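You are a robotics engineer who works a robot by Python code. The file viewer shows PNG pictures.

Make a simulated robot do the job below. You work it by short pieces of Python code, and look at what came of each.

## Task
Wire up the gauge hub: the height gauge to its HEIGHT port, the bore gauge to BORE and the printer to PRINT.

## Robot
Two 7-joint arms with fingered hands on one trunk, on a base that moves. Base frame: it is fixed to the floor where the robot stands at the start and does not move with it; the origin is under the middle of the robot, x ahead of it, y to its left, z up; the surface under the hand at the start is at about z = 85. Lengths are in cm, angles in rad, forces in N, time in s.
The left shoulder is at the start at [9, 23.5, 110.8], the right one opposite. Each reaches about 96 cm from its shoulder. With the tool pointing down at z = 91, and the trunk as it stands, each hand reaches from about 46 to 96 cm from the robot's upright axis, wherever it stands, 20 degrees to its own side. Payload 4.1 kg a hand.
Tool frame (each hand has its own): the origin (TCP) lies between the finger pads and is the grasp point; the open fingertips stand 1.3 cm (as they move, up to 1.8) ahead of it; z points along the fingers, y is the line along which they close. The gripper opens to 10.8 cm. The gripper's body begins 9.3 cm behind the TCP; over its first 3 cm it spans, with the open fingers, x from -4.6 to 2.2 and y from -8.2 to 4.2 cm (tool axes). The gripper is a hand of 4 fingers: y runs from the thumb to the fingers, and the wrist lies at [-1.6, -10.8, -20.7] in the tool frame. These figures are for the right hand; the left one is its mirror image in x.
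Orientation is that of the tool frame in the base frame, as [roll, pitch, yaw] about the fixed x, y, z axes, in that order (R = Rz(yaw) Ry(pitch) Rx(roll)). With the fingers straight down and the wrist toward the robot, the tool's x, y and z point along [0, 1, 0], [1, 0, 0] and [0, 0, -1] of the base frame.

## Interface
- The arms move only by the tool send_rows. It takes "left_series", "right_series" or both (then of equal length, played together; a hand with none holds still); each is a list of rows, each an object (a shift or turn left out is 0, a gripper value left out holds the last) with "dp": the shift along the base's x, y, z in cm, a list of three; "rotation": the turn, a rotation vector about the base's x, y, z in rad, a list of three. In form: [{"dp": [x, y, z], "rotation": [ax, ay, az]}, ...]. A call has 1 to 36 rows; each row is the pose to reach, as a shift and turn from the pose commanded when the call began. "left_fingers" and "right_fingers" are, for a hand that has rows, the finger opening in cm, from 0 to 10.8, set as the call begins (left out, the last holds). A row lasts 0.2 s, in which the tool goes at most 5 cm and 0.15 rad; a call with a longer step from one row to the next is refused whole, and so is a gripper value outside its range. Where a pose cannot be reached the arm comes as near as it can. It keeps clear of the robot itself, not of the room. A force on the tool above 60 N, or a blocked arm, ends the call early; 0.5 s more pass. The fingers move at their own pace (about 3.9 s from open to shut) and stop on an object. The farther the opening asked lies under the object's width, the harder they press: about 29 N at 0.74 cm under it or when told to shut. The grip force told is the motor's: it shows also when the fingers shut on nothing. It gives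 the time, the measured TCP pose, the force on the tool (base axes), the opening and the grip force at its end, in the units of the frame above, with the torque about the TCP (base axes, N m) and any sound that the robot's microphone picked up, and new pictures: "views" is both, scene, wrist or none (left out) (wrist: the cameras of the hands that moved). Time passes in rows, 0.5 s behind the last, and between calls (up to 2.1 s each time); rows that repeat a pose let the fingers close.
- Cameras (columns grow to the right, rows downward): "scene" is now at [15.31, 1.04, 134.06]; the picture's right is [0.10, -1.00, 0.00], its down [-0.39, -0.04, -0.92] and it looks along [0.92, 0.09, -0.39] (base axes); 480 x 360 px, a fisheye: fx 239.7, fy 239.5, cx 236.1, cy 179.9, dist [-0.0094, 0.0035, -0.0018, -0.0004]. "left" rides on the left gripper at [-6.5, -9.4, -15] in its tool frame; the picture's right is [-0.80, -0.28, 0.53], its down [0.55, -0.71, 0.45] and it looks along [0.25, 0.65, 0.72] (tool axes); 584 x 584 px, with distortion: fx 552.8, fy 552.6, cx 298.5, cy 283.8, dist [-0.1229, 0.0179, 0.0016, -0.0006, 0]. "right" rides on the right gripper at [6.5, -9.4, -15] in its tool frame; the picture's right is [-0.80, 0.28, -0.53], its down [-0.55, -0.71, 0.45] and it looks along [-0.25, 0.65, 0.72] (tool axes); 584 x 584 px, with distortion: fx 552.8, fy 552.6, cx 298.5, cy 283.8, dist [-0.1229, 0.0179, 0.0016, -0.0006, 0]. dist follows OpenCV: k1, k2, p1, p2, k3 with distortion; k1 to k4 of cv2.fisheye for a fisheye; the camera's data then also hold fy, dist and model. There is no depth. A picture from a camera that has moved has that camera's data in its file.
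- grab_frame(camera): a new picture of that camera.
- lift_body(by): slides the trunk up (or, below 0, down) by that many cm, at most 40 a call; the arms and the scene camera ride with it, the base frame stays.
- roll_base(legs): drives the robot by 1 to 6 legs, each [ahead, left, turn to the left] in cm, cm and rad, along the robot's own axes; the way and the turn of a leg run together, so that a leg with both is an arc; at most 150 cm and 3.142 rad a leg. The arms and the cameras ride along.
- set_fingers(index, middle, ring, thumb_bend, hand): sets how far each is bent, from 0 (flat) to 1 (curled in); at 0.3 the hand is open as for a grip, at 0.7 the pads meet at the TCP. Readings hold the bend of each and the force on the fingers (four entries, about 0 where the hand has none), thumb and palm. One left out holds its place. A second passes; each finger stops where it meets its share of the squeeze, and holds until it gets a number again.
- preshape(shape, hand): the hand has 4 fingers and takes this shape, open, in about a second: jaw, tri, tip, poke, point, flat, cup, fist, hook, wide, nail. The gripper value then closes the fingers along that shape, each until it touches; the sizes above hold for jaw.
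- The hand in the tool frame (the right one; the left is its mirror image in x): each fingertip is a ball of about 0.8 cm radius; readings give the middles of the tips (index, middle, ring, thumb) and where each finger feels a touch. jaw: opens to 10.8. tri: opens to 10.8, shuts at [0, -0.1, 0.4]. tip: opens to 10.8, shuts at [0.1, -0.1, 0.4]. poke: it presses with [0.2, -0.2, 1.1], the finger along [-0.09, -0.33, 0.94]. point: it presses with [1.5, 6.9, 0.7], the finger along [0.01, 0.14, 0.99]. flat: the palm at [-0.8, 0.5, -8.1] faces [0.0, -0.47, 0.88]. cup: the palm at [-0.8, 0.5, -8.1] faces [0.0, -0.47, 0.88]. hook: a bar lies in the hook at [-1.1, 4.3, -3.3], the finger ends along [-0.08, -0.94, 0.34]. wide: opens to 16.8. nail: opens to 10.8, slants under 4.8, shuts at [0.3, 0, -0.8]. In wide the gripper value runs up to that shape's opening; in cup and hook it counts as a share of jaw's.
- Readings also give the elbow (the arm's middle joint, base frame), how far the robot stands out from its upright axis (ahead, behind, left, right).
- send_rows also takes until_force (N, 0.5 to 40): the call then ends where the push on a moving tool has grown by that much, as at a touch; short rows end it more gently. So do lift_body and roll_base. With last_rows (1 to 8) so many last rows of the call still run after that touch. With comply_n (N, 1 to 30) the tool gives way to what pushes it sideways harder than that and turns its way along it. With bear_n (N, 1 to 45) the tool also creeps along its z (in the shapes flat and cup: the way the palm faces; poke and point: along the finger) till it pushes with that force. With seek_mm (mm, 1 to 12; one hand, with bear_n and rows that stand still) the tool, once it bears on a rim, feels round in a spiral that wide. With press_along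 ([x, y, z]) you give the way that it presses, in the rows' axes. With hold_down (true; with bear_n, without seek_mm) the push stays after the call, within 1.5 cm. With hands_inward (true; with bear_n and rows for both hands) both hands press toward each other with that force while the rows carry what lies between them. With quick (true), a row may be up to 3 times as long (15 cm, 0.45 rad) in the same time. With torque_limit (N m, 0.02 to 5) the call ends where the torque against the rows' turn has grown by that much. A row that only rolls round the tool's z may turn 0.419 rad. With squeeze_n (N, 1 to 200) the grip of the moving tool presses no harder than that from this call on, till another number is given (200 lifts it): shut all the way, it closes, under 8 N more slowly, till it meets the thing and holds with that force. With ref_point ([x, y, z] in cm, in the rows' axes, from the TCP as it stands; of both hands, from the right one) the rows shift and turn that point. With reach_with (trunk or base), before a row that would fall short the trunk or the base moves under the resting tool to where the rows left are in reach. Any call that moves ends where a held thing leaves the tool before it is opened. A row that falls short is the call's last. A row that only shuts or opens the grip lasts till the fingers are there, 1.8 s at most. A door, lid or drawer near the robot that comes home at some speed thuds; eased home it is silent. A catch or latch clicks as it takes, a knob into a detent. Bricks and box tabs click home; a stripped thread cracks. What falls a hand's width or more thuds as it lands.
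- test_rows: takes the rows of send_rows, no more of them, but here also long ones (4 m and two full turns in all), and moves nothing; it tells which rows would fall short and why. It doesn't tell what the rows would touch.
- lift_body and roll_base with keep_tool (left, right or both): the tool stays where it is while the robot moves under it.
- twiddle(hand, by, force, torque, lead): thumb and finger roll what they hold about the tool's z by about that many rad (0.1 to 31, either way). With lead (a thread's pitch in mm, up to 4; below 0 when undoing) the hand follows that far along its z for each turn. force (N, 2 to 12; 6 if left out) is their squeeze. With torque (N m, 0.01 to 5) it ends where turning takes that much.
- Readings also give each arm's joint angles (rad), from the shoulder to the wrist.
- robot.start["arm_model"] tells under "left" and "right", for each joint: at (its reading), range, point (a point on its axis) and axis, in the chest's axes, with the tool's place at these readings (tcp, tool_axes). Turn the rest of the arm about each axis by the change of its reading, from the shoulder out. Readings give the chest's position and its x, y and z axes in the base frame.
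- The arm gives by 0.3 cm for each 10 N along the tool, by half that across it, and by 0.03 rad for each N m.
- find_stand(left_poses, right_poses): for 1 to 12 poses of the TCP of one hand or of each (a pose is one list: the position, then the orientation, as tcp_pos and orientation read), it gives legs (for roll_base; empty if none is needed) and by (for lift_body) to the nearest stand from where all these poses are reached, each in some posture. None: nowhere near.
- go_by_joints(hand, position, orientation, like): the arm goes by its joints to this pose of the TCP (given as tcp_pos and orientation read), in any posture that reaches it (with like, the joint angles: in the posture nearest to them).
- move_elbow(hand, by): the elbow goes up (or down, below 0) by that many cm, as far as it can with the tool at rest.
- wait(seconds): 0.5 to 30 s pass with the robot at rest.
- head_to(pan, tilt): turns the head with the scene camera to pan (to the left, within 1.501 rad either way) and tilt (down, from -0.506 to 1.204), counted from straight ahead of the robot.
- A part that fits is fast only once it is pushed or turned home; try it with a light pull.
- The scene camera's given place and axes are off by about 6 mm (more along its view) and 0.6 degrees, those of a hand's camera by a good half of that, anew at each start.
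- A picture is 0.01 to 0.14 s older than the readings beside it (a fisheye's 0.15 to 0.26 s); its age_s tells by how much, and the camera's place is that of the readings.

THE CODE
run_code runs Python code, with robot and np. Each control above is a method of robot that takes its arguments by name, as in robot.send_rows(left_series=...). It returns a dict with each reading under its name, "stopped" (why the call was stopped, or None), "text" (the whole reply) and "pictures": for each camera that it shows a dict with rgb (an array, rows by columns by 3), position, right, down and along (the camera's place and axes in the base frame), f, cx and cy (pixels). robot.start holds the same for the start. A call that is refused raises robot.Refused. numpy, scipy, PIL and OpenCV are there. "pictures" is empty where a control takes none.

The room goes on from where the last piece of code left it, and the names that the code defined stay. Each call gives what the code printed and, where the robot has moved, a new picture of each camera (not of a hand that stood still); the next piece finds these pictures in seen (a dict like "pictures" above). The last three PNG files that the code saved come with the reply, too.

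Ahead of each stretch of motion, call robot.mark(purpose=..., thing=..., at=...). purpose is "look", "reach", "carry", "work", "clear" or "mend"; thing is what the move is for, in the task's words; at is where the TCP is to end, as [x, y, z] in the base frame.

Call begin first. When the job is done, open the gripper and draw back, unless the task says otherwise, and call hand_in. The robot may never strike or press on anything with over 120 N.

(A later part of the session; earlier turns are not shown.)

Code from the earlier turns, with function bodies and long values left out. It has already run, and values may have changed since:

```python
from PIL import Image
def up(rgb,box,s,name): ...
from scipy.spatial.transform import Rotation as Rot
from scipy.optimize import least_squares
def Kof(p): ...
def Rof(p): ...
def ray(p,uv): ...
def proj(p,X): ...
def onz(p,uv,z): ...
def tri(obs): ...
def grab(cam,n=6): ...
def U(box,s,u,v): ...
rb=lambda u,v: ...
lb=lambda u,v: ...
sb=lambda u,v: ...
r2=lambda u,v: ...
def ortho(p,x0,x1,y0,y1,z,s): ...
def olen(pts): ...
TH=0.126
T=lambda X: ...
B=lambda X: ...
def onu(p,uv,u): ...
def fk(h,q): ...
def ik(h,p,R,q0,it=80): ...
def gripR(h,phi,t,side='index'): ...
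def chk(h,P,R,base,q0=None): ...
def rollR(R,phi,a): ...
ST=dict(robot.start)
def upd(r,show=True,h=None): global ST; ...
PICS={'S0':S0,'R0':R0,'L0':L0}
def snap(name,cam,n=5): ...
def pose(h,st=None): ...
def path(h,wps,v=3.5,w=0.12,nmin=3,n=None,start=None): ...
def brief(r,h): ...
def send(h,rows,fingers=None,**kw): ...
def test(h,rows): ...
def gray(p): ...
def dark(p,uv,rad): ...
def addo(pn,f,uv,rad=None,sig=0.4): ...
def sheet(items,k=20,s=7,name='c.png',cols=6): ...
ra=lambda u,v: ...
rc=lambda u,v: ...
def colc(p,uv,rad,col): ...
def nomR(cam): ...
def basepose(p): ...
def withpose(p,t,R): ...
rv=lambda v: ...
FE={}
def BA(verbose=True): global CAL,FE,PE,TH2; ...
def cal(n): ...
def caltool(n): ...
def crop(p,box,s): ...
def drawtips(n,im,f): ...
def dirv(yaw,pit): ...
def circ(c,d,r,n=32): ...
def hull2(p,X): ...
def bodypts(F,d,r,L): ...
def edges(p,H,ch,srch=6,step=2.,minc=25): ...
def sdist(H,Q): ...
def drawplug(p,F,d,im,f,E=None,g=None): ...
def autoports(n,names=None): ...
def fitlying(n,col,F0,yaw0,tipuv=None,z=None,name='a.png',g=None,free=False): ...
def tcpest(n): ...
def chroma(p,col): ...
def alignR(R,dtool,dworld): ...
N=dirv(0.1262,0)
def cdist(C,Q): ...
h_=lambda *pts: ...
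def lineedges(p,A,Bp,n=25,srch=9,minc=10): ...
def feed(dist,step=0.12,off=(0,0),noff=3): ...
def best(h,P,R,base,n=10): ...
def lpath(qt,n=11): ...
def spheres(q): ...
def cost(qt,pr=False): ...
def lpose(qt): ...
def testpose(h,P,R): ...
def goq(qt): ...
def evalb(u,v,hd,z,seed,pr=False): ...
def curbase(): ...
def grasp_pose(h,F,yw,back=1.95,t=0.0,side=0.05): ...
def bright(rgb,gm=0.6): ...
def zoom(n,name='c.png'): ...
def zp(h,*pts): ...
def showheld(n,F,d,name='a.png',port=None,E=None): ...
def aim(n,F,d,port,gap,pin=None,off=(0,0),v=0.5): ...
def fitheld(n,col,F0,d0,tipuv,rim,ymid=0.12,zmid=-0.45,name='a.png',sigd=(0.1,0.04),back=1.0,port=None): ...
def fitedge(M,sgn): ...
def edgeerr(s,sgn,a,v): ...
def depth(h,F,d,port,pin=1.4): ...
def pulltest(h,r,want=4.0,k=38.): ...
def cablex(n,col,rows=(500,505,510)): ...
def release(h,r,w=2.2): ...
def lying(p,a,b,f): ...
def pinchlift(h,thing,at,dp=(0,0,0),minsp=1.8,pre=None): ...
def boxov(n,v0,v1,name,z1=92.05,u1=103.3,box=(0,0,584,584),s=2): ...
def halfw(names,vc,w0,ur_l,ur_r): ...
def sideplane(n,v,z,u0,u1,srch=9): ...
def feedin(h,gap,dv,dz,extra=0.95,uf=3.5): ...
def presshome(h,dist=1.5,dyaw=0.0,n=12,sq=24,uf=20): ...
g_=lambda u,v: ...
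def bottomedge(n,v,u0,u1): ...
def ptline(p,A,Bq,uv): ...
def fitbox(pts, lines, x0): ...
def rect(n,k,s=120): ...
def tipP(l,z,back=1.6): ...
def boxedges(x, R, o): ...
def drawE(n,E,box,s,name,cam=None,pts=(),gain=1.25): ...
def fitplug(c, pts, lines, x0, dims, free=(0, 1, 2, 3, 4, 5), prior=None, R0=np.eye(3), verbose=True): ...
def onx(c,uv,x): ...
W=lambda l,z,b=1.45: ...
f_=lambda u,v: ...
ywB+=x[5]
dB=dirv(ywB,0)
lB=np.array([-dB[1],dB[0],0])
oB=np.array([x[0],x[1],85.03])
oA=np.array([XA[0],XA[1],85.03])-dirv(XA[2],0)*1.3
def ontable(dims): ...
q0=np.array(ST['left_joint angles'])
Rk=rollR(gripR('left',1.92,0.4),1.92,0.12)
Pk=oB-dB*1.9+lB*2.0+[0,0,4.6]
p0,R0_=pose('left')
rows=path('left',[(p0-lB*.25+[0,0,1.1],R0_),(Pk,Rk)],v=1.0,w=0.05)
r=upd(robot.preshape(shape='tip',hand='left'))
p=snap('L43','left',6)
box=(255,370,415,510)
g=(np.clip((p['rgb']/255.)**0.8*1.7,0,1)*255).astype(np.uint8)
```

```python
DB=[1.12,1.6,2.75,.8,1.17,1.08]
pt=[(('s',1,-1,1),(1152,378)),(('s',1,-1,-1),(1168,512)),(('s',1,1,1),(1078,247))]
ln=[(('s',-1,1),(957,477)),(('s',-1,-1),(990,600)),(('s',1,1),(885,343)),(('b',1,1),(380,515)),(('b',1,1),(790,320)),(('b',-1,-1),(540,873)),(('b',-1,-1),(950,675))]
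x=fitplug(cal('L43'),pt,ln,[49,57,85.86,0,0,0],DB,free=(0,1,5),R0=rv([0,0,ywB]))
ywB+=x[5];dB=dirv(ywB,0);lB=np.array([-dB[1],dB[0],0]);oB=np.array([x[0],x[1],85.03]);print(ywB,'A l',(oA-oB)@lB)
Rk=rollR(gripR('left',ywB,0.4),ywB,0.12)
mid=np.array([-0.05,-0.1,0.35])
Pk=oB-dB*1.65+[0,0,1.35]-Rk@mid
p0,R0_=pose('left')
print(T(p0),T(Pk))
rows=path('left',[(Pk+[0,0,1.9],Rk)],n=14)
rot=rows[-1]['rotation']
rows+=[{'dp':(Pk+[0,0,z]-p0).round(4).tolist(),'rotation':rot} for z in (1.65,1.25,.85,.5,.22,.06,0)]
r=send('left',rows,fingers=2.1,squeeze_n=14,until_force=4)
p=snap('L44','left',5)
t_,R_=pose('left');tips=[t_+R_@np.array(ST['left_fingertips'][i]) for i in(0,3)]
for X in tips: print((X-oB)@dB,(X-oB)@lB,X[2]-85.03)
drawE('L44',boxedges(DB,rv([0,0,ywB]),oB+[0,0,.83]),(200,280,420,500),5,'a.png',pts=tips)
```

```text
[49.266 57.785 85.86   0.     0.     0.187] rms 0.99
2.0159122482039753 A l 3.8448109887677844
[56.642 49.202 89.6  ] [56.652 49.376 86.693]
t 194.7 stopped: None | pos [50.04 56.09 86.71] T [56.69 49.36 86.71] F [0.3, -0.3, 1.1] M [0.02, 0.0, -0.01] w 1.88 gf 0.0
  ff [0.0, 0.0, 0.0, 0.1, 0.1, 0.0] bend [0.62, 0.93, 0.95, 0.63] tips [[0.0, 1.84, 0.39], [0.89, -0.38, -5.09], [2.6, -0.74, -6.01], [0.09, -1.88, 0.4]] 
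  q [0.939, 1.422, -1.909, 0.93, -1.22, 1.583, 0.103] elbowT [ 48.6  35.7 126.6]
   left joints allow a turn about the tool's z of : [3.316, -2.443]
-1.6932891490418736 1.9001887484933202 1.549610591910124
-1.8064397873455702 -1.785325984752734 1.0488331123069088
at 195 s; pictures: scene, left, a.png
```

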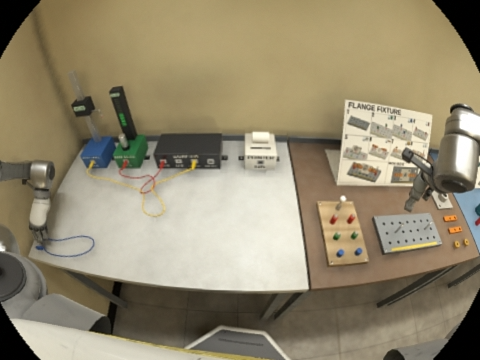

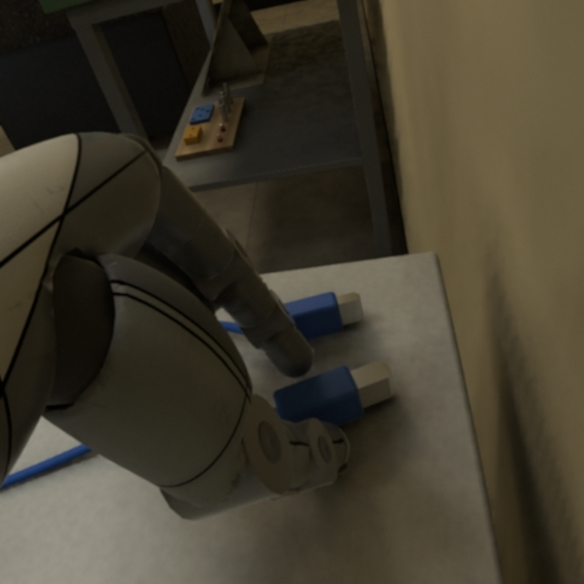

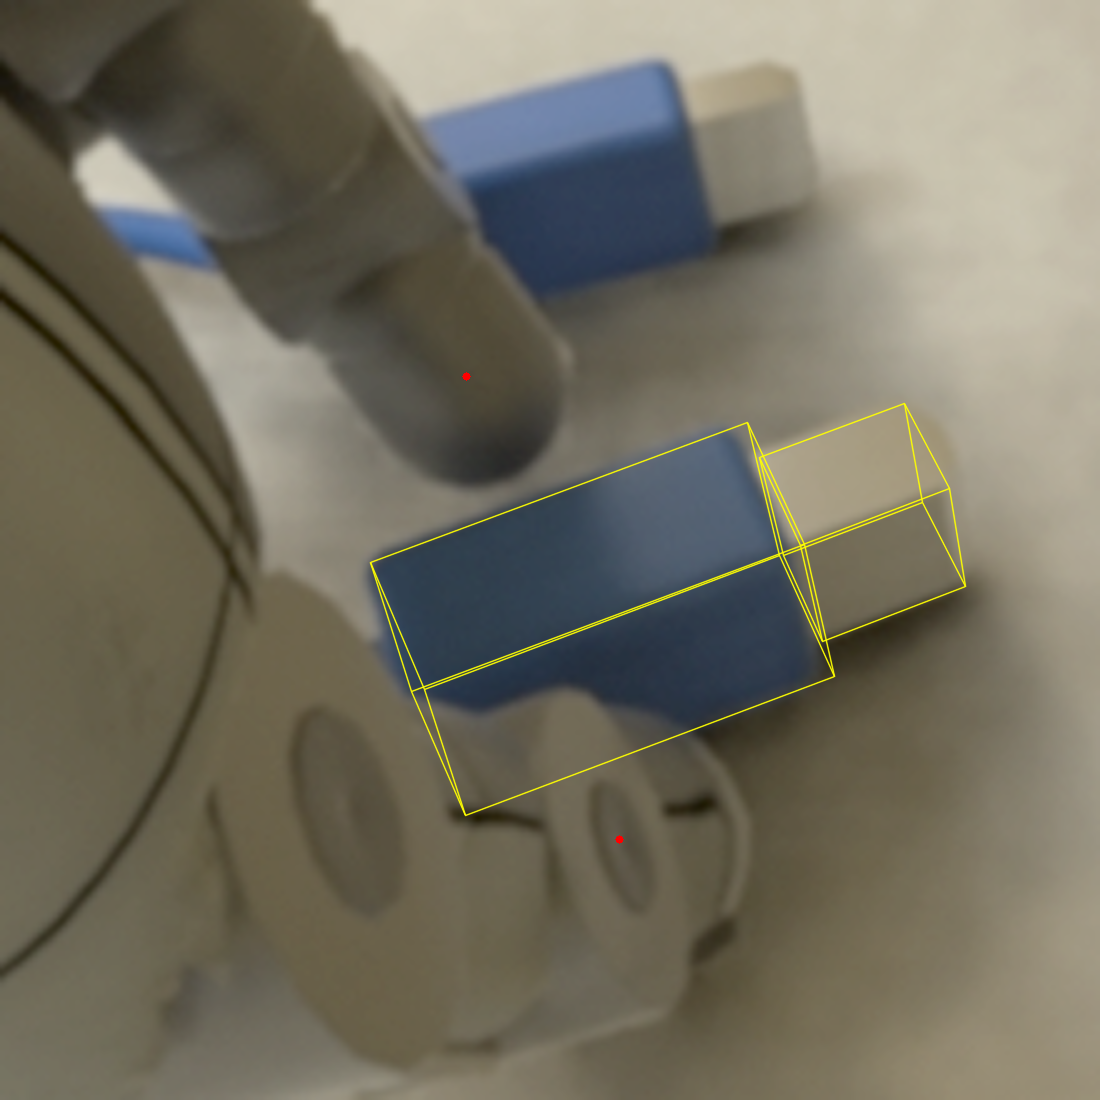

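```python
rows=[{'dp':(np.array([0,0,-0.2])*a-lB*0.04*a).tolist(),'rotation':(-dB*0.035*a).tolist()} for a in (.5,.9,1,1,1)]
r=send('left',rows,fingers=0,squeeze_n=6)
p=snap('L45','left',5)
t_,R_=pose('left');tips=[t_+R_@np.array(ST['left_fingertips'][i]) for i in(0,3)]
for X in tips: print((X-oB)@dB,(X-oB)@lB,X[2]-85.03)
for k in(0,3):
    if r.get('left_touch') and r['left_touch'][k]: X=t_+R_@np.array(r['left_touch'][k]);print('touch',(X-oB)@dB,(X-oB)@lB,X[2]-85.03)
drawE('L45',boxedges(DB,rv([0,0,ywB]),oB+[0,0,.83]),(200,280,420,500),5,'a.png',pts=tips)
```

```text
t 196.2 stopped: None | pos [49.99 56.   86.68] T [56.63 49.27 86.68] F [0.1, -0.2, -0.2] M [-0.01, -0.01, 0.0] w 1.01 gf 6.2
  ff [5.4, 0.0, 0.0, 0.1, 5.3, 0.0] bend [0.66, 0.98, 0.99, 0.66] tips [[-0.22, 1.26, 0.38], [0.89, -0.31, -5.86], [2.69, -0.7, -6.72], [0.02, -1.18, 0.27]] 
  q [0.937, 1.442, -1.902, 0.965, -1.22, 1.548, 0.134] elbowT [ 48.4  36.2 127.2]
   left_mean force : [0.01, -0.16, 0.26]
   left_touch : [[-0.21, 0.67, 0.41], None, None, [-0.13, -0.63, 0.41]]
   right_mean force : [0.11, -0.27, -0.03]
   left joints allow a turn about the tool's z of : [3.316, -2.269]
-1.5681096734000335 1.3929225979196185 1.499528153051969
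-1.8381360295801759 -1.0374029371736517 1.2899963882961742
touch -1.5670247438197955 0.8080470507780692 1.4157461902933903
touch -1.6438764676409783 -0.4838452335401699 1.2690896586805707
at 196 s; pictures: scene, left, a.png
```

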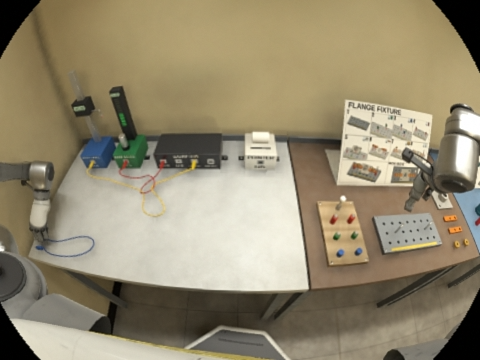

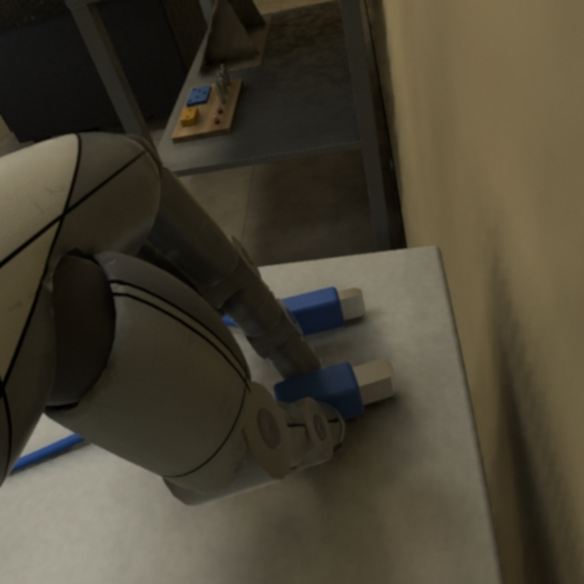

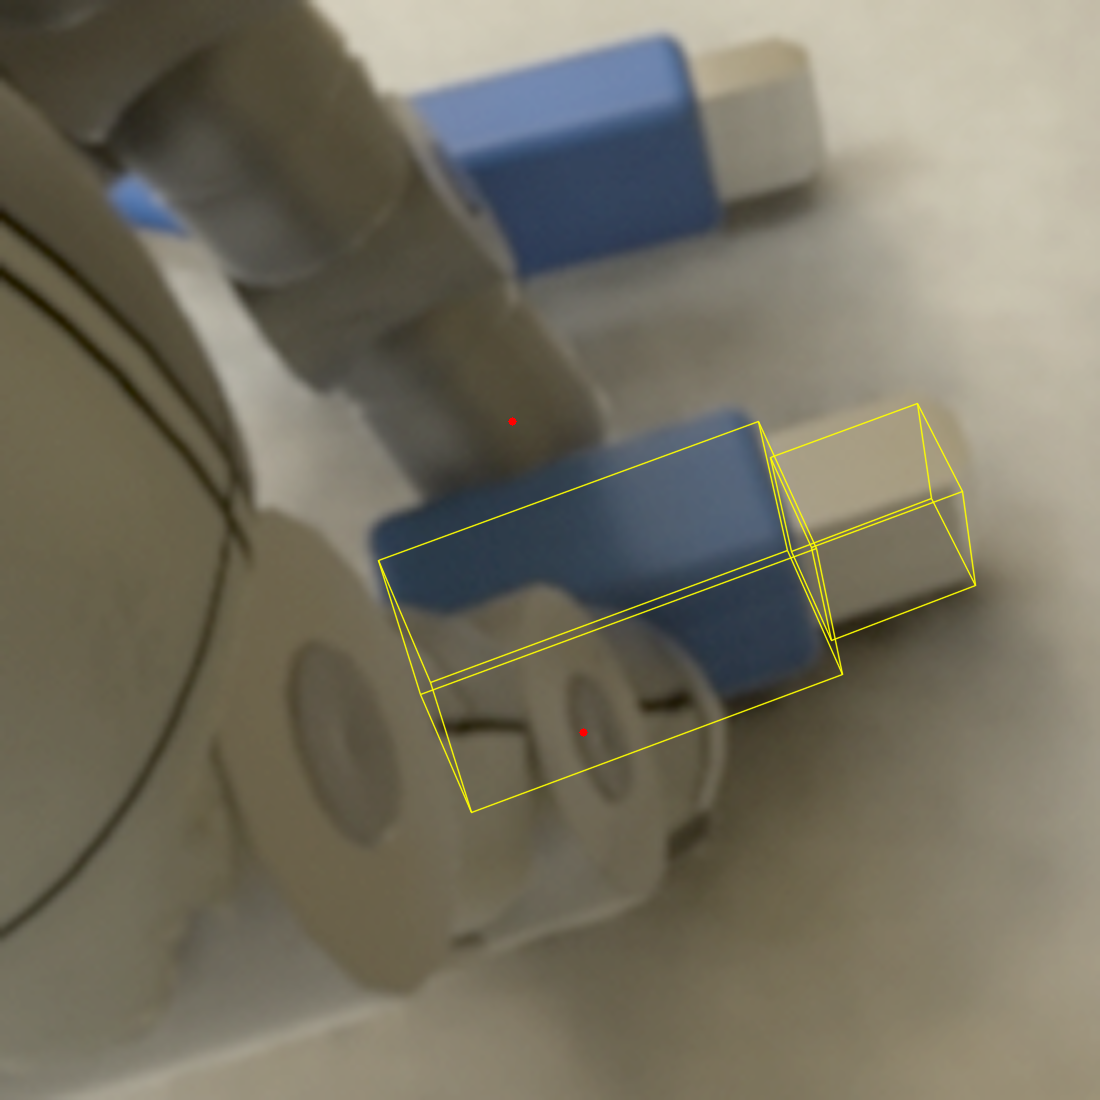

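```python
rows=[{'dp':[0,0,z]} for z in (0,-.08,-.18,-.28,-.36,-.44,-.5)]
r=send('left',rows,fingers=0,squeeze_n=1,until_force=6)
p=snap('L46','left',5)
def tipinfo():
    global t_,R_,tips
    t_,R_=pose('left');tips=[t_+R_@np.array(ST['left_fingertips'][i]) for i in(0,3)]
    for X in tips: print(np.round([(X-oB)@dB,(X-oB)@lB,X[2]-85.03],2))
    for k in(0,3):
        if r.get('left_touch') and r['left_touch'][k]: X=t_+R_@np.array(r['left_touch'][k]);print('touch',np.round([(X-oB)@dB,(X-oB)@lB,X[2]-85.03],2))
tipinfo()
drawE('L46',boxedges(DB,rv([0,0,ywB]),oB+[0,0,.83]),(200,280,420,500),5,'a.png',pts=tips)
```

```text
t 197.9 stopped: stopped in row 6 (left hand): the force on the tool changed by as much as was asked; the commanded pose now lies on the row's line, as far along as the tool got | pos [50.18 56.   86.45] T [56.82 49.25 86.45] F [-0.3, 1.2, 1.2] M [0.0, -0.02, 0.01] w 0.71 gf 0.9
  ff [1.7, 0.0, 0.1, 0.0, 2.1, 0.0] bend [0.64, 0.95, 0.96, 0.68] tips [[-0.04, 1.41, 0.5], [0.89, -0.42, -5.4], [2.74, -0.7, -6.19], [-0.05, -1.36, 0.41]] 
  q [0.935, 1.438, -1.901, 0.96, -1.22, 1.548, 0.134] elbowT [ 48.3  36.2 126.9]
   left_touch : [[-0.09, 0.77, 0.42], None, None, [0.1, -0.77, 0.62]]
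   left joints allow a turn about the tool's z of : [3.316, -2.269]
   stopped in row 6 (left hand) : the force on the tool changed by as much as was asked; the commanded pose now lies on the row's line, as far along as the tool got
[-1.77  1.39  1.1 ]
[-1.8  -1.38  0.95]
touch [-1.76  0.74  1.14]
touch [-1.86 -0.77  0.75]
at 198 s; pictures: scene, left, a.png
```

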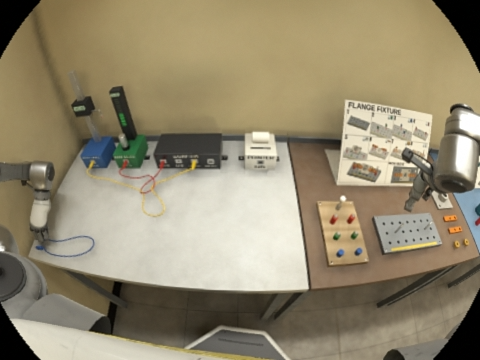

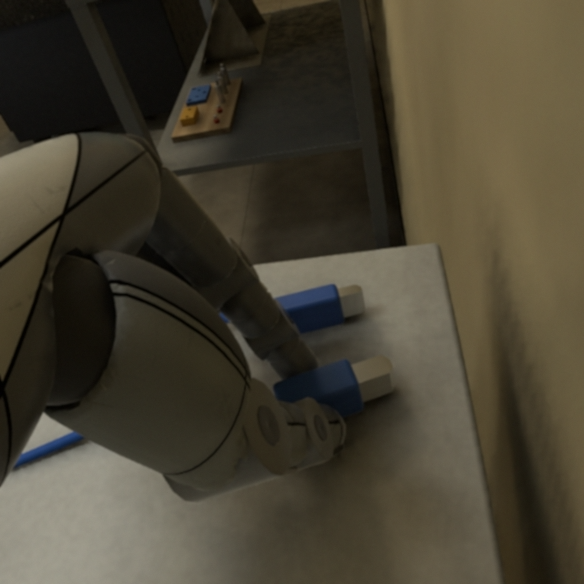

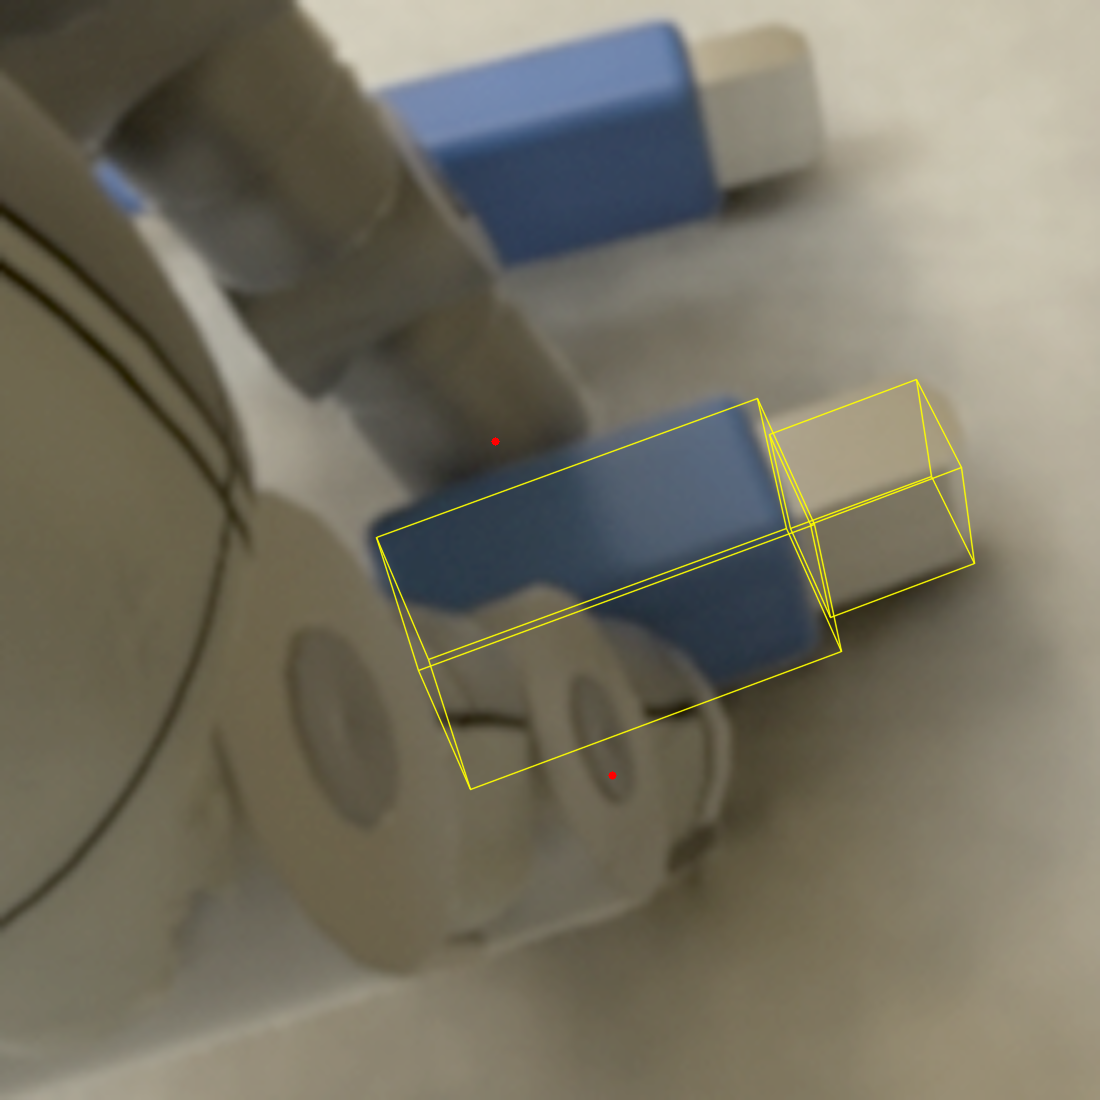

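```python
Ri=rollR(gripR('left',TH,0.4),TH,-np.pi/2+0.085)
Pi=FE['PRN']-N*7.0+[0,0,1.8]
robot.mark(purpose='carry',thing='printer plug of the blue lead to the printer',at=(FE['PRN']-N*2).round(1).tolist())
r=send('left',[{'dp':[0,0,z]} for z in (0,0.03,0.3,0.9,1.6,2.4,3.2)],fingers=0,squeeze_n=15)
p=snap('L47','left',4)
if min(r['left_finger forces'][0],r['left_finger forces'][4])>8 and r['left_fingertips'][0][1]-r['left_fingertips'][3][1]>2.0:
    G=lambda yw,ro:rollR(gripR('left',yw,0.4),yw,ro)
    rows=path('left',[(B([57,42,93]),G(1.85,0.05)),(B([57,18,94]),G(1.25,-0.15)),(B([59,-10,94.5]),G(0.62,-0.6)),(B([67,-24,94.5]),G(0.28,-1.05)),(Pi,Ri)],n=36)
    d=np.diff(np.array([np.r_[x['dp'],x['rotation']] for x in rows]),axis=0);print(np.linalg.norm(d[:,:3],axis=1).max(),np.linalg.norm(d[:,3:],axis=1).max())
    rt=test('left',rows)['text']
    if 'every row is in reach' in rt:
        r=send('left',rows)
        p=snap('L48','left',8);s=snap('S39','scene',6)
        Image.fromarray(bright(p['rgb'],.7)).resize((1168,1168),Image.BICUBIC).save('a.png')
        Image.fromarray(s['rgb']).resize((1440,1080),Image.BICUBIC).save('b.png')
```

```text
t 199.8 stopped: None | pos [50.11 56.06 89.57] T [56.76 49.32 89.57] F [-0.9, -0.3, -0.4] M [0.01, 0.02, -0.01] w 0.88 gf 14.8
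  ff [14.1, 0.0, 0.0, 0.0, 13.9, 0.0] bend [0.67, 1.0, 1.0, 0.67] tips [[-0.16, 1.24, 0.37], [0.91, -0.35, -6.36], [2.71, -0.55, -7.16], [-0.12, -1.16, 0.26]] 
  q [0.986, 1.499, -1.894, 1.023, -1.251, 1.59, 0.145] elbowT [ 47.4  36.7 128.9]
   left_touch : [[-0.21, 0.66, 0.4], None, None, [-0.17, -0.69, 0.27]]
   left joints allow a turn about the tool's z of : [3.316, -2.443]
3.359219595382231 0.11524576087648514
36 rows: every row is in reach
left fingertips at the last pose, as now bent (base frame): [[87.3, -16.4, 89.7], [83.1, -11.2, 91.7], [81.1, -11.4, 91.9], [87.2, -16.5, 92.1]]
t 208.2 stopped: None | pos [ 86.87 -16.15  90.91] T [ 84.15 -26.94  90.91] F [-0.7, 0.2, -1.1] M [0.01, -0.02, 0.02] w 0.79 gf 15.0
  ff [14.9, 0.1, 0.1, 0.0, 14.9, 0.0] bend [0.67, 1.0, 1.0, 0.68] tips [[-0.21, 1.12, 0.33], [0.91, -0.35, -6.36], [2.71, -0.55, -7.16], [-0.05, -1.25, 0.32]] 
  q [1.445, 0.724, -1.981, 1.492, -2.007, -0.009, 0.478] elbowT [ 67.1  12.4 127.4]
   left_touch : [[-0.11, 0.79, 0.43], None, None, [-0.07, -0.62, 0.31]]
   left joints allow a turn about the tool's z of : [0.0, -2.269]
at 208 s; pictures: scene, left, a.png, b.png
```

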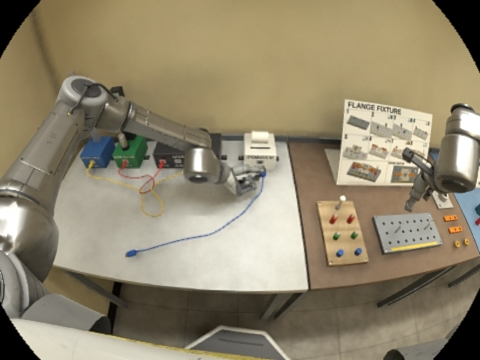

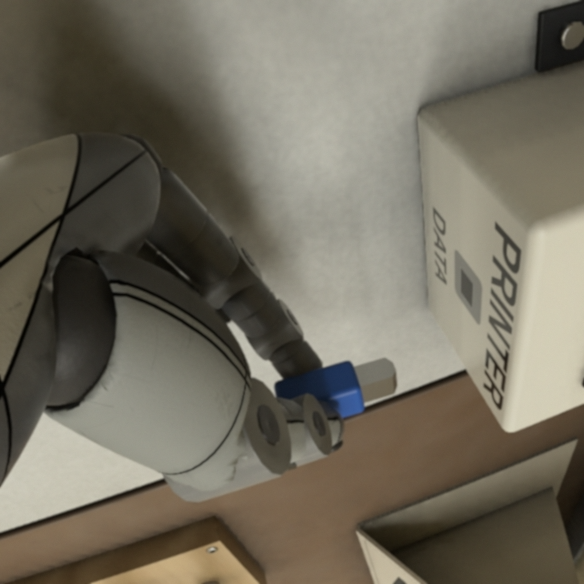

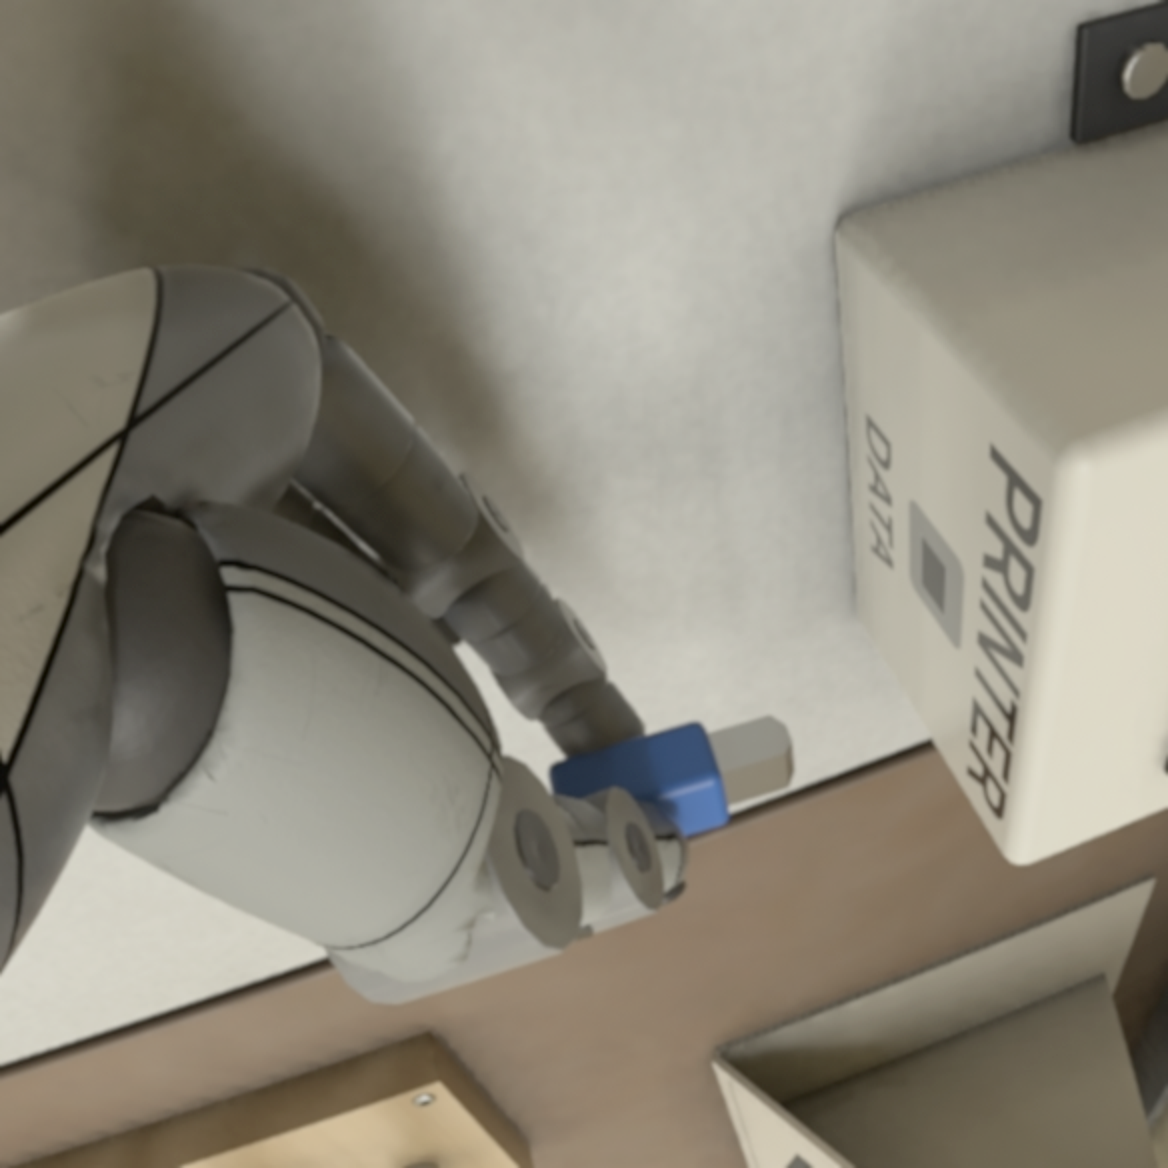

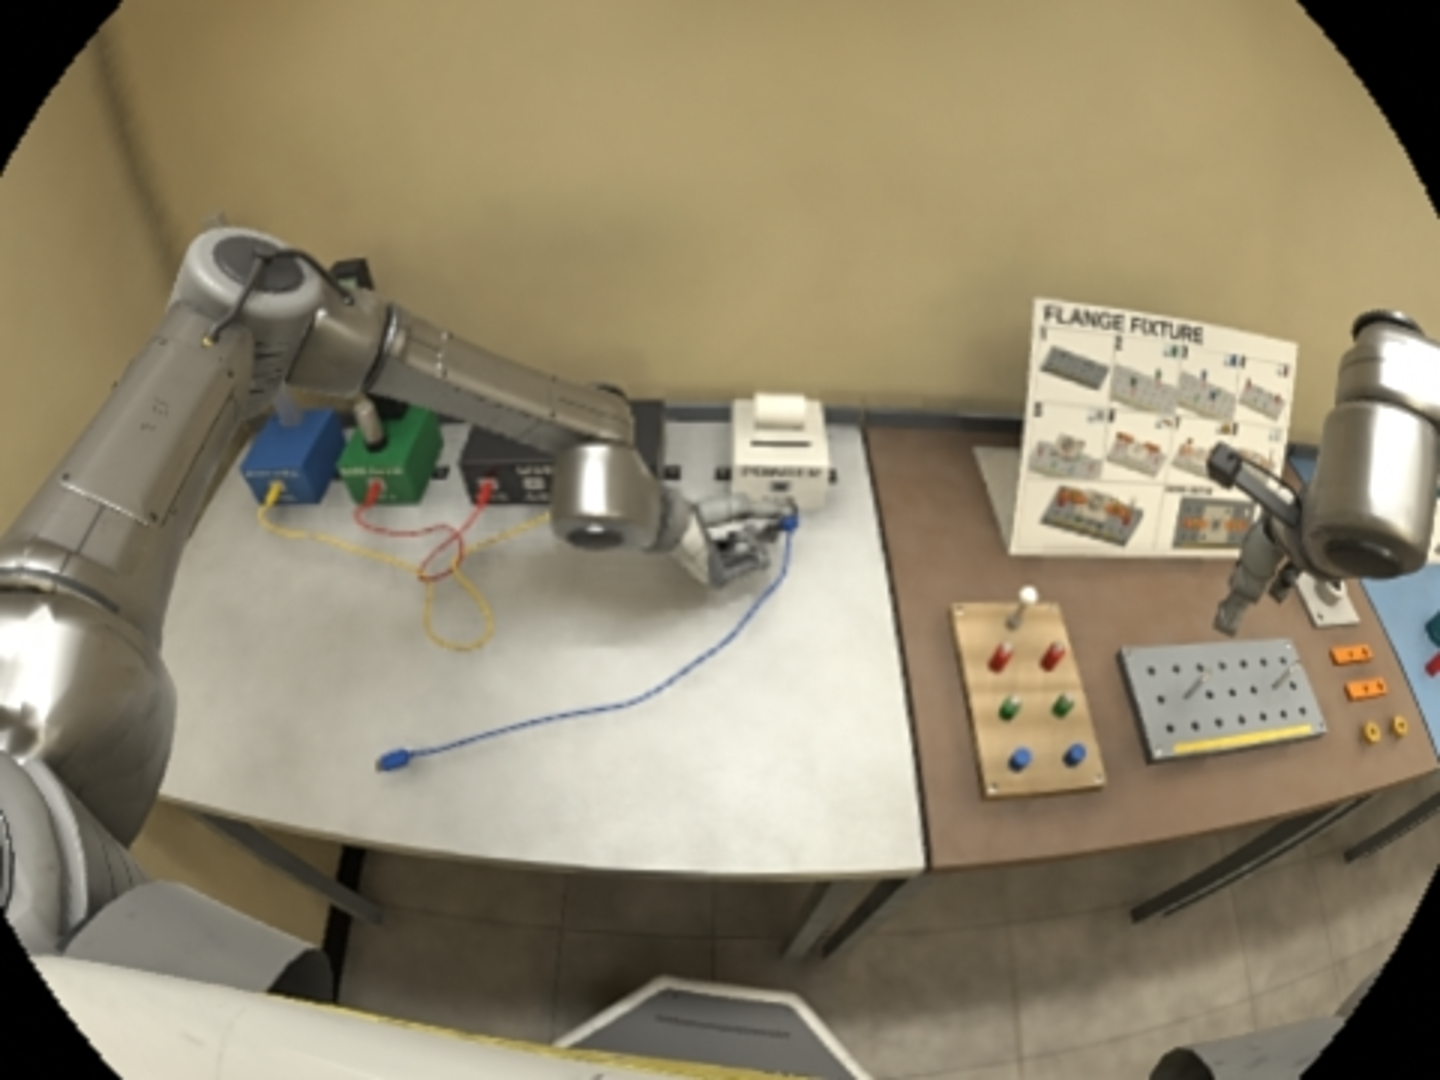

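```python
box=(270,340,410,430)
up(bright(PICS['L48']['rgb'],.8),box,10,'a.png');up(bright(PICS['L46']['rgb'],.6),box,10,'b.png')
up(bright(PICS['L48']['rgb'],.9),(430,240,510,330),12,'c.png')
print(proj(cal('L48'),FE['PRN']))
```

```text
[467.115 284.847]
at 208 s; pictures: a.png, b.png, c.png
```

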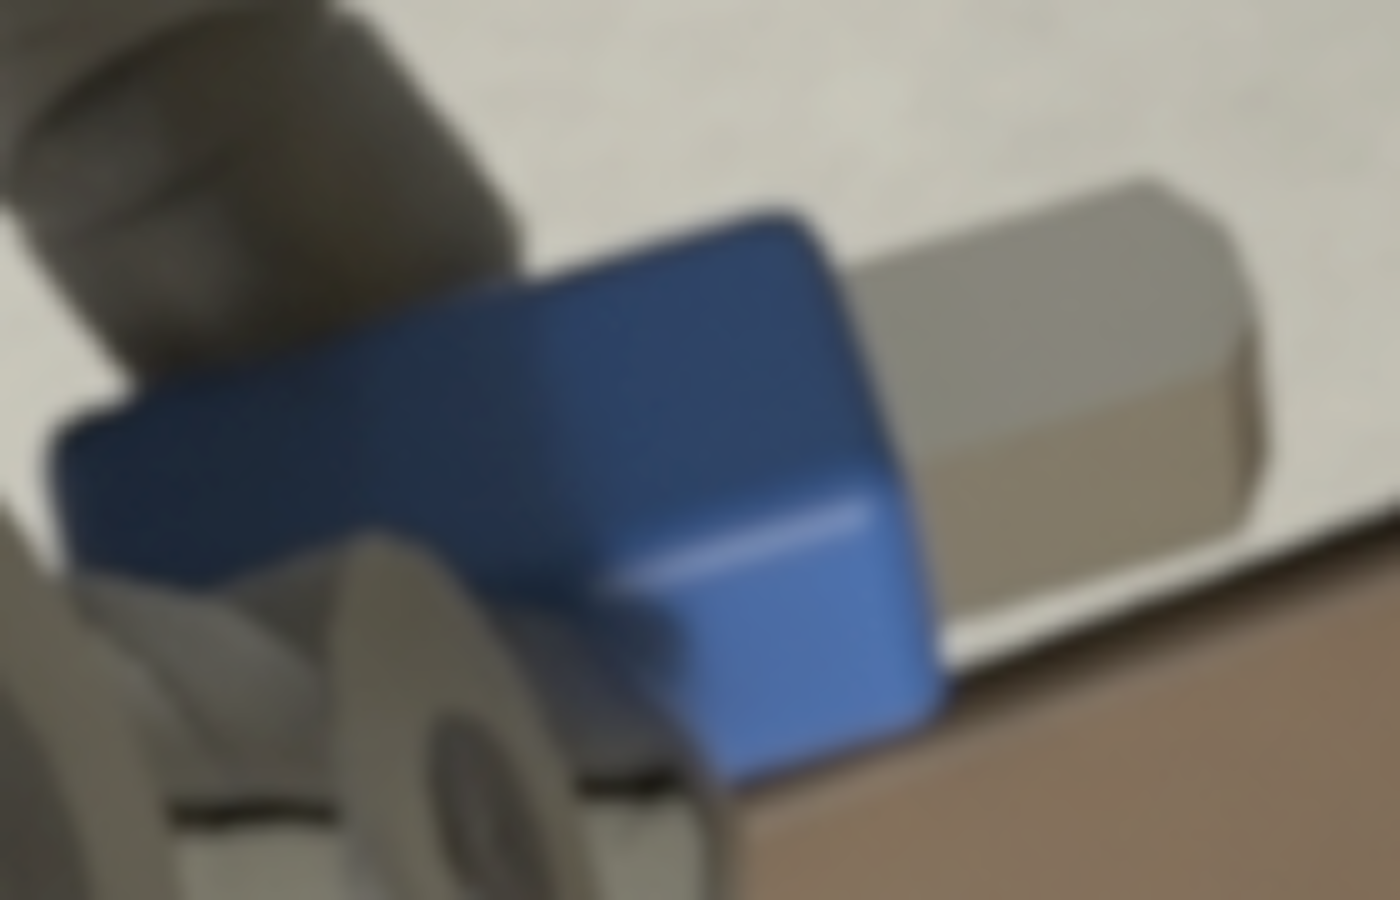

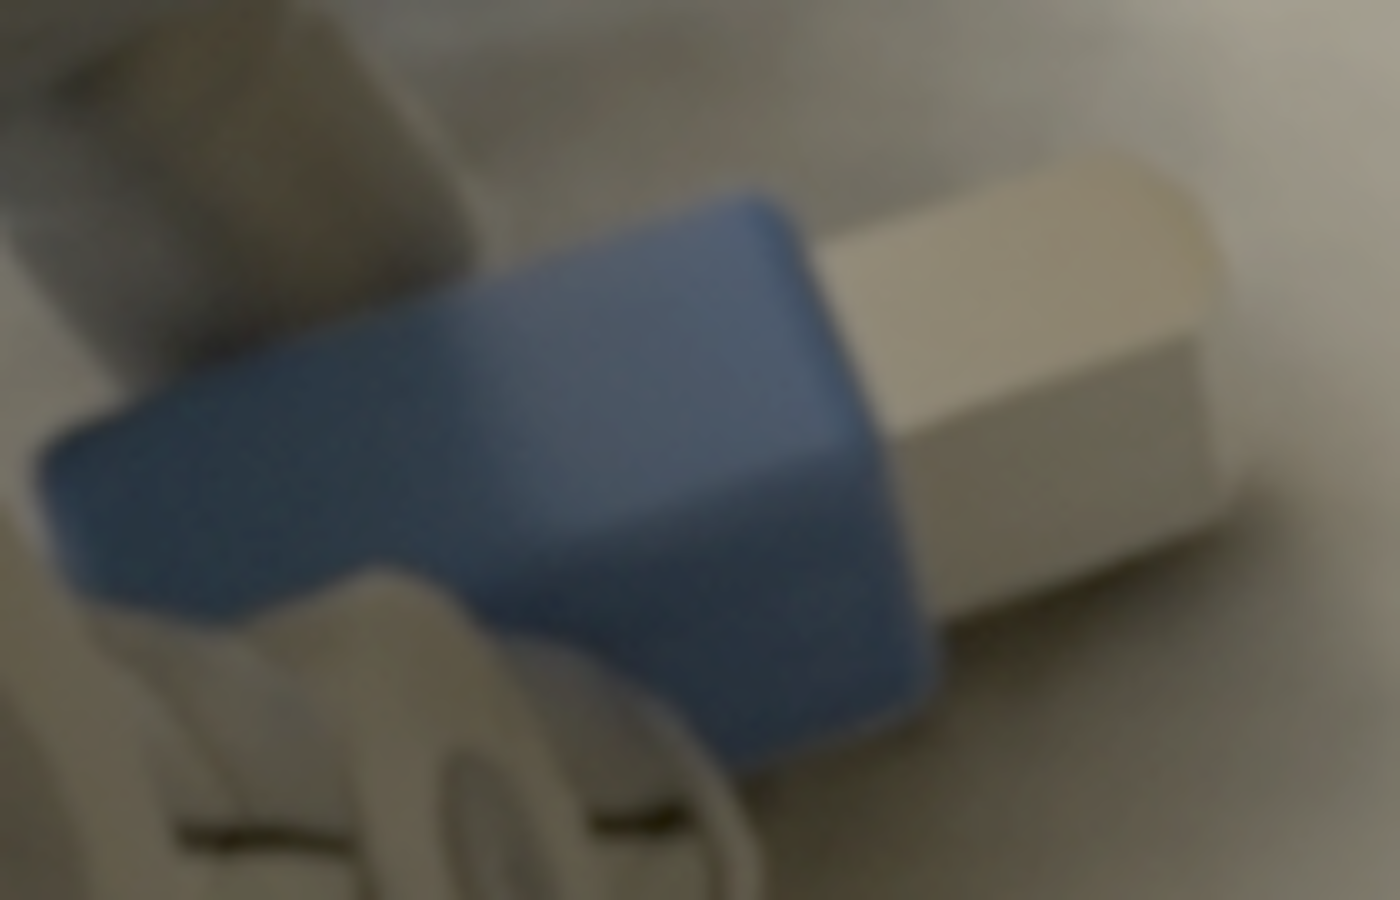

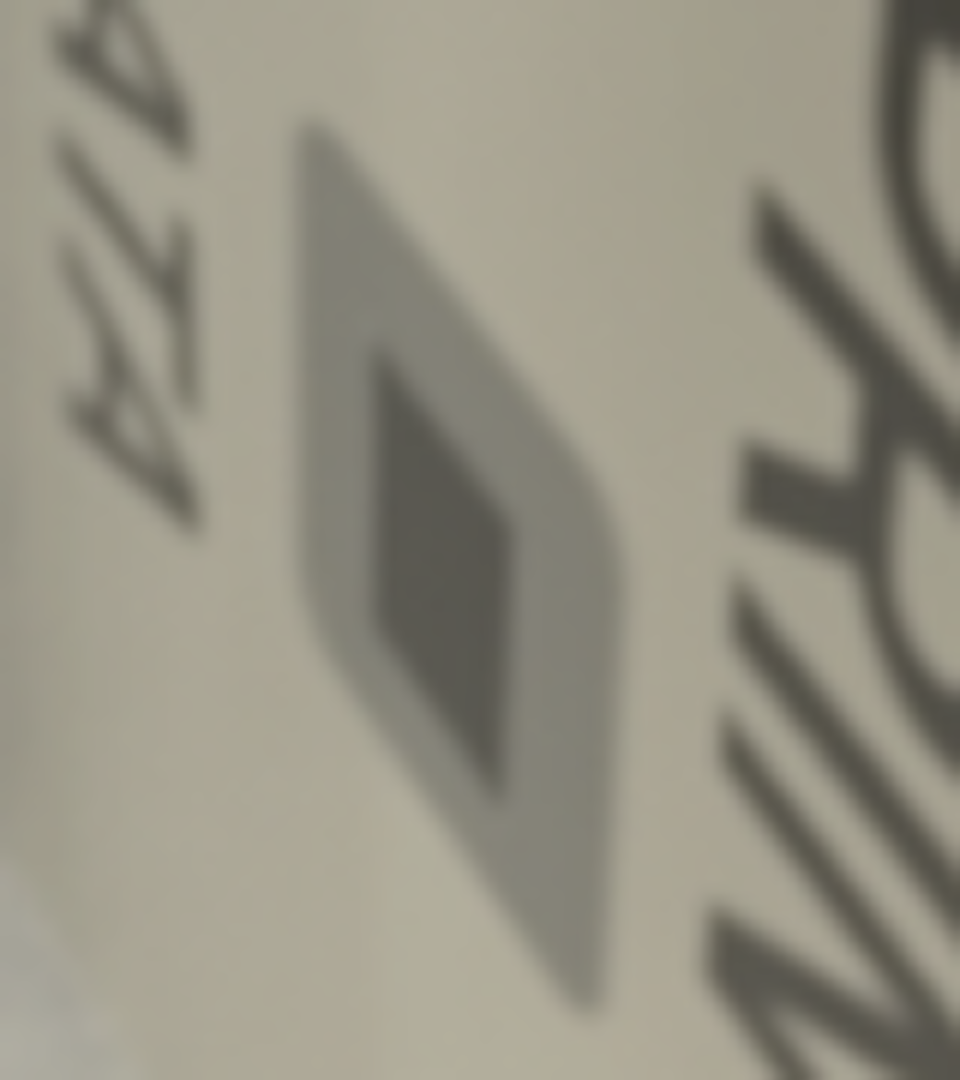

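```python
from scipy.ndimage import map_coordinates
from scipy.special import erf
def edgefit(n,a,b,half=3.5,gam=1.0):
    im=(PICS[n]['rgb']/255.)**gam;a=np.array(a,float);b=np.array(b,float);d=(b-a)/np.linalg.norm(b-a);nn=np.array([-d[1],d[0]])
    ts=np.arange(-half,half+.01,.25);ss=np.linspace(0,1,max(4,int(np.linalg.norm(b-a)*2)))
    P=a+ss[:,None,None]*(b-a)+ts[None,:,None]*nn
    pr=np.stack([map_coordinates(im[...,k],[P[...,1],P[...,0]],order=3).mean(0) for k in range(3)],1)
    def res(x):
        A=np.c_[np.ones_like(ts),erf((ts-x[0])/x[1])];return np.r_[(pr-A@np.linalg.lstsq(A,pr,rcond=None)[0]).ravel(),(x[1]-1.6)*.01]
    s=least_squares(res,[0,1.6]);return (a+b)/2+nn*s.x[0],s.x
def KP(dims,R,o,k):
    part,s,sy,sz=k;w,h,L=(dims[0],dims[1],-dims[2]) if part=='b' else (dims[3],dims[4],dims[5])
    if part=='b': w-=RND;h-=RND
    return o+R@np.array([s*L,sy*w/2,sz*h/2])
RND=0.03
SEG=[(('s',.15,1,1),('s',.5,1,1)),(('s',.5,1,1),('s',.85,1,1)),(('s',.15,-1,1),('s',.5,-1,1)),(('s',.5,-1,1),('s',.85,-1,1)),(('s',.15,-1,-1),('s',.5,-1,-1)),(('s',.5,-1,-1),('s',.85,-1,-1)),
     (('s',1,-1,.6),('s',1,-1,0)),(('s',1,-1,0),('s',1,-1,-.6)),(('b',.08,1,1),('b',.25,1,1)),(('b',.08,-1,-1),('b',.2,-1,-1)),
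     (('b',0,.5,1),('b',0,0,1)),(('b',0,0,1),('b',0,-.6,1)),(('b',0,-1,.6),('b',0,-1,.1)),(('b',0,-1,.1),('b',0,-1,-.3))]
def autoplug(n,c,R0,o0,dims,prior,segs=None,half=2.75,gam=1.0,it=3,verbose=True):
    segs=SEG if segs is None else segs;x=np.zeros(6)
    for i in range(it):
        R=R0@rv(x[3:]);o=o0+x[:3]
        M=[edgefit(n,proj(c,KP(dims,R,o,a)),proj(c,KP(dims,R,o,b)),half,gam)[0] for a,b in segs]
        def res(x):
            R=R0@rv(x[3:]);o=o0+x[:3]
            return np.r_[[ptline(c,KP(dims,R,o,a),KP(dims,R,o,b),m)/.25 for (a,b),m in zip(segs,M)],prior(R,o)]
        s=least_squares(res,x,loss='soft_l1',f_scale=1.5);x=s.x
    if verbose: print(n,'res px',(s.fun[:len(segs)]*.25).round(1),'prior',s.fun[len(segs):].round(1))
    return R0@rv(x[3:]),o0+x[:3]
def tabprior(dims): return lambda R,o:[R[2,0]/.002,(o[2]-85.05-(abs(R[2,1])*dims[0]+abs(R[2,2])*dims[1])/2)/.03]
f_=lambda u,v:U(box,10,u,v)
FIT={}
for n in('L43','L44','L45','L46'):
    sh={'L43':0*lB,'L44':-dB*.08,'L45':lB*.15-dB*.06,'L46':lB*.08-dB*.1}[n]
    R,o=autoplug(n,cal(n),rv([0,0,ywB-(.03 if n>'L44' else 0)]),oB+[0,0,.83]+sh,DB,tabprior(DB));FIT[n]=(R,o)
    tt,RR=tcpest(n);print(Rot.from_matrix(R).as_euler('xyz').round(3),'tool o',(RR.T@(o-tt)).round(2),'tool d',(RR.T@R[:,0]).round(3),'tool y',(RR.T@R[:,1]).round(3),'pinch in plug',(R.T@(tt+RR@[-.1,0,.35]-o)).round(2))
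```

```text
L43 res px [ 0.2  0.3 -0.4 -0.2  0.   0.3  1.1  1.  -0.4  1.  -0.2 -0.1 -0.2 -0.3] prior [0.3 1.3]
[-0.02  -0.001  1.996] tool o [-0.38 -0.39  4.24] tool d [-0.915  0.074  0.396] tool y [0.121 0.988 0.095] pinch in plug [-1.77  0.05  3.5 ]
L44 res px [ 0.3  0.4 -0.3 -0.2 -0.   0.2  0.9  0.9 -0.5  1.3 -0.2 -0.  -0.3 -0.3] prior [0.3 3.2]
[-0.012 -0.001  2.002] tool o [-1.35 -0.16  1.48] tool d [-0.921 -0.005  0.39 ] tool y [0.048 0.991 0.127] pinch in plug [-1.6   0.07  0.57]
L45 res px [ 0.4  0.3 -0.5 -0.3 -0.   0.2  1.   1.  -0.7  1.7 -0.2 -0.  -0.3 -0.3] prior [0.3 5.2]
[-0.012 -0.001  1.941] tool o [-1.49 -0.14  1.38] tool d [-0.92  -0.072  0.385] tool y [-0.027  0.992  0.121] pinch in plug [-1.68 -0.03  0.42]
L46 res px [ 0.2  0.3 -0.4 -0.2 -0.   0.2  1.   0.9 -0.6  0.8 -0.2 -0.  -0.3 -0.3] prior [0.3 3.1]
[-0.016 -0.001  1.973] tool o [-1.51 -0.05  1.33] tool d [-0.921 -0.041  0.388] tool y [0.002 0.994 0.111] pinch in plug [-1.68 -0.05  0.36]
at 208 s; pictures: none, as the robot has not moved
```

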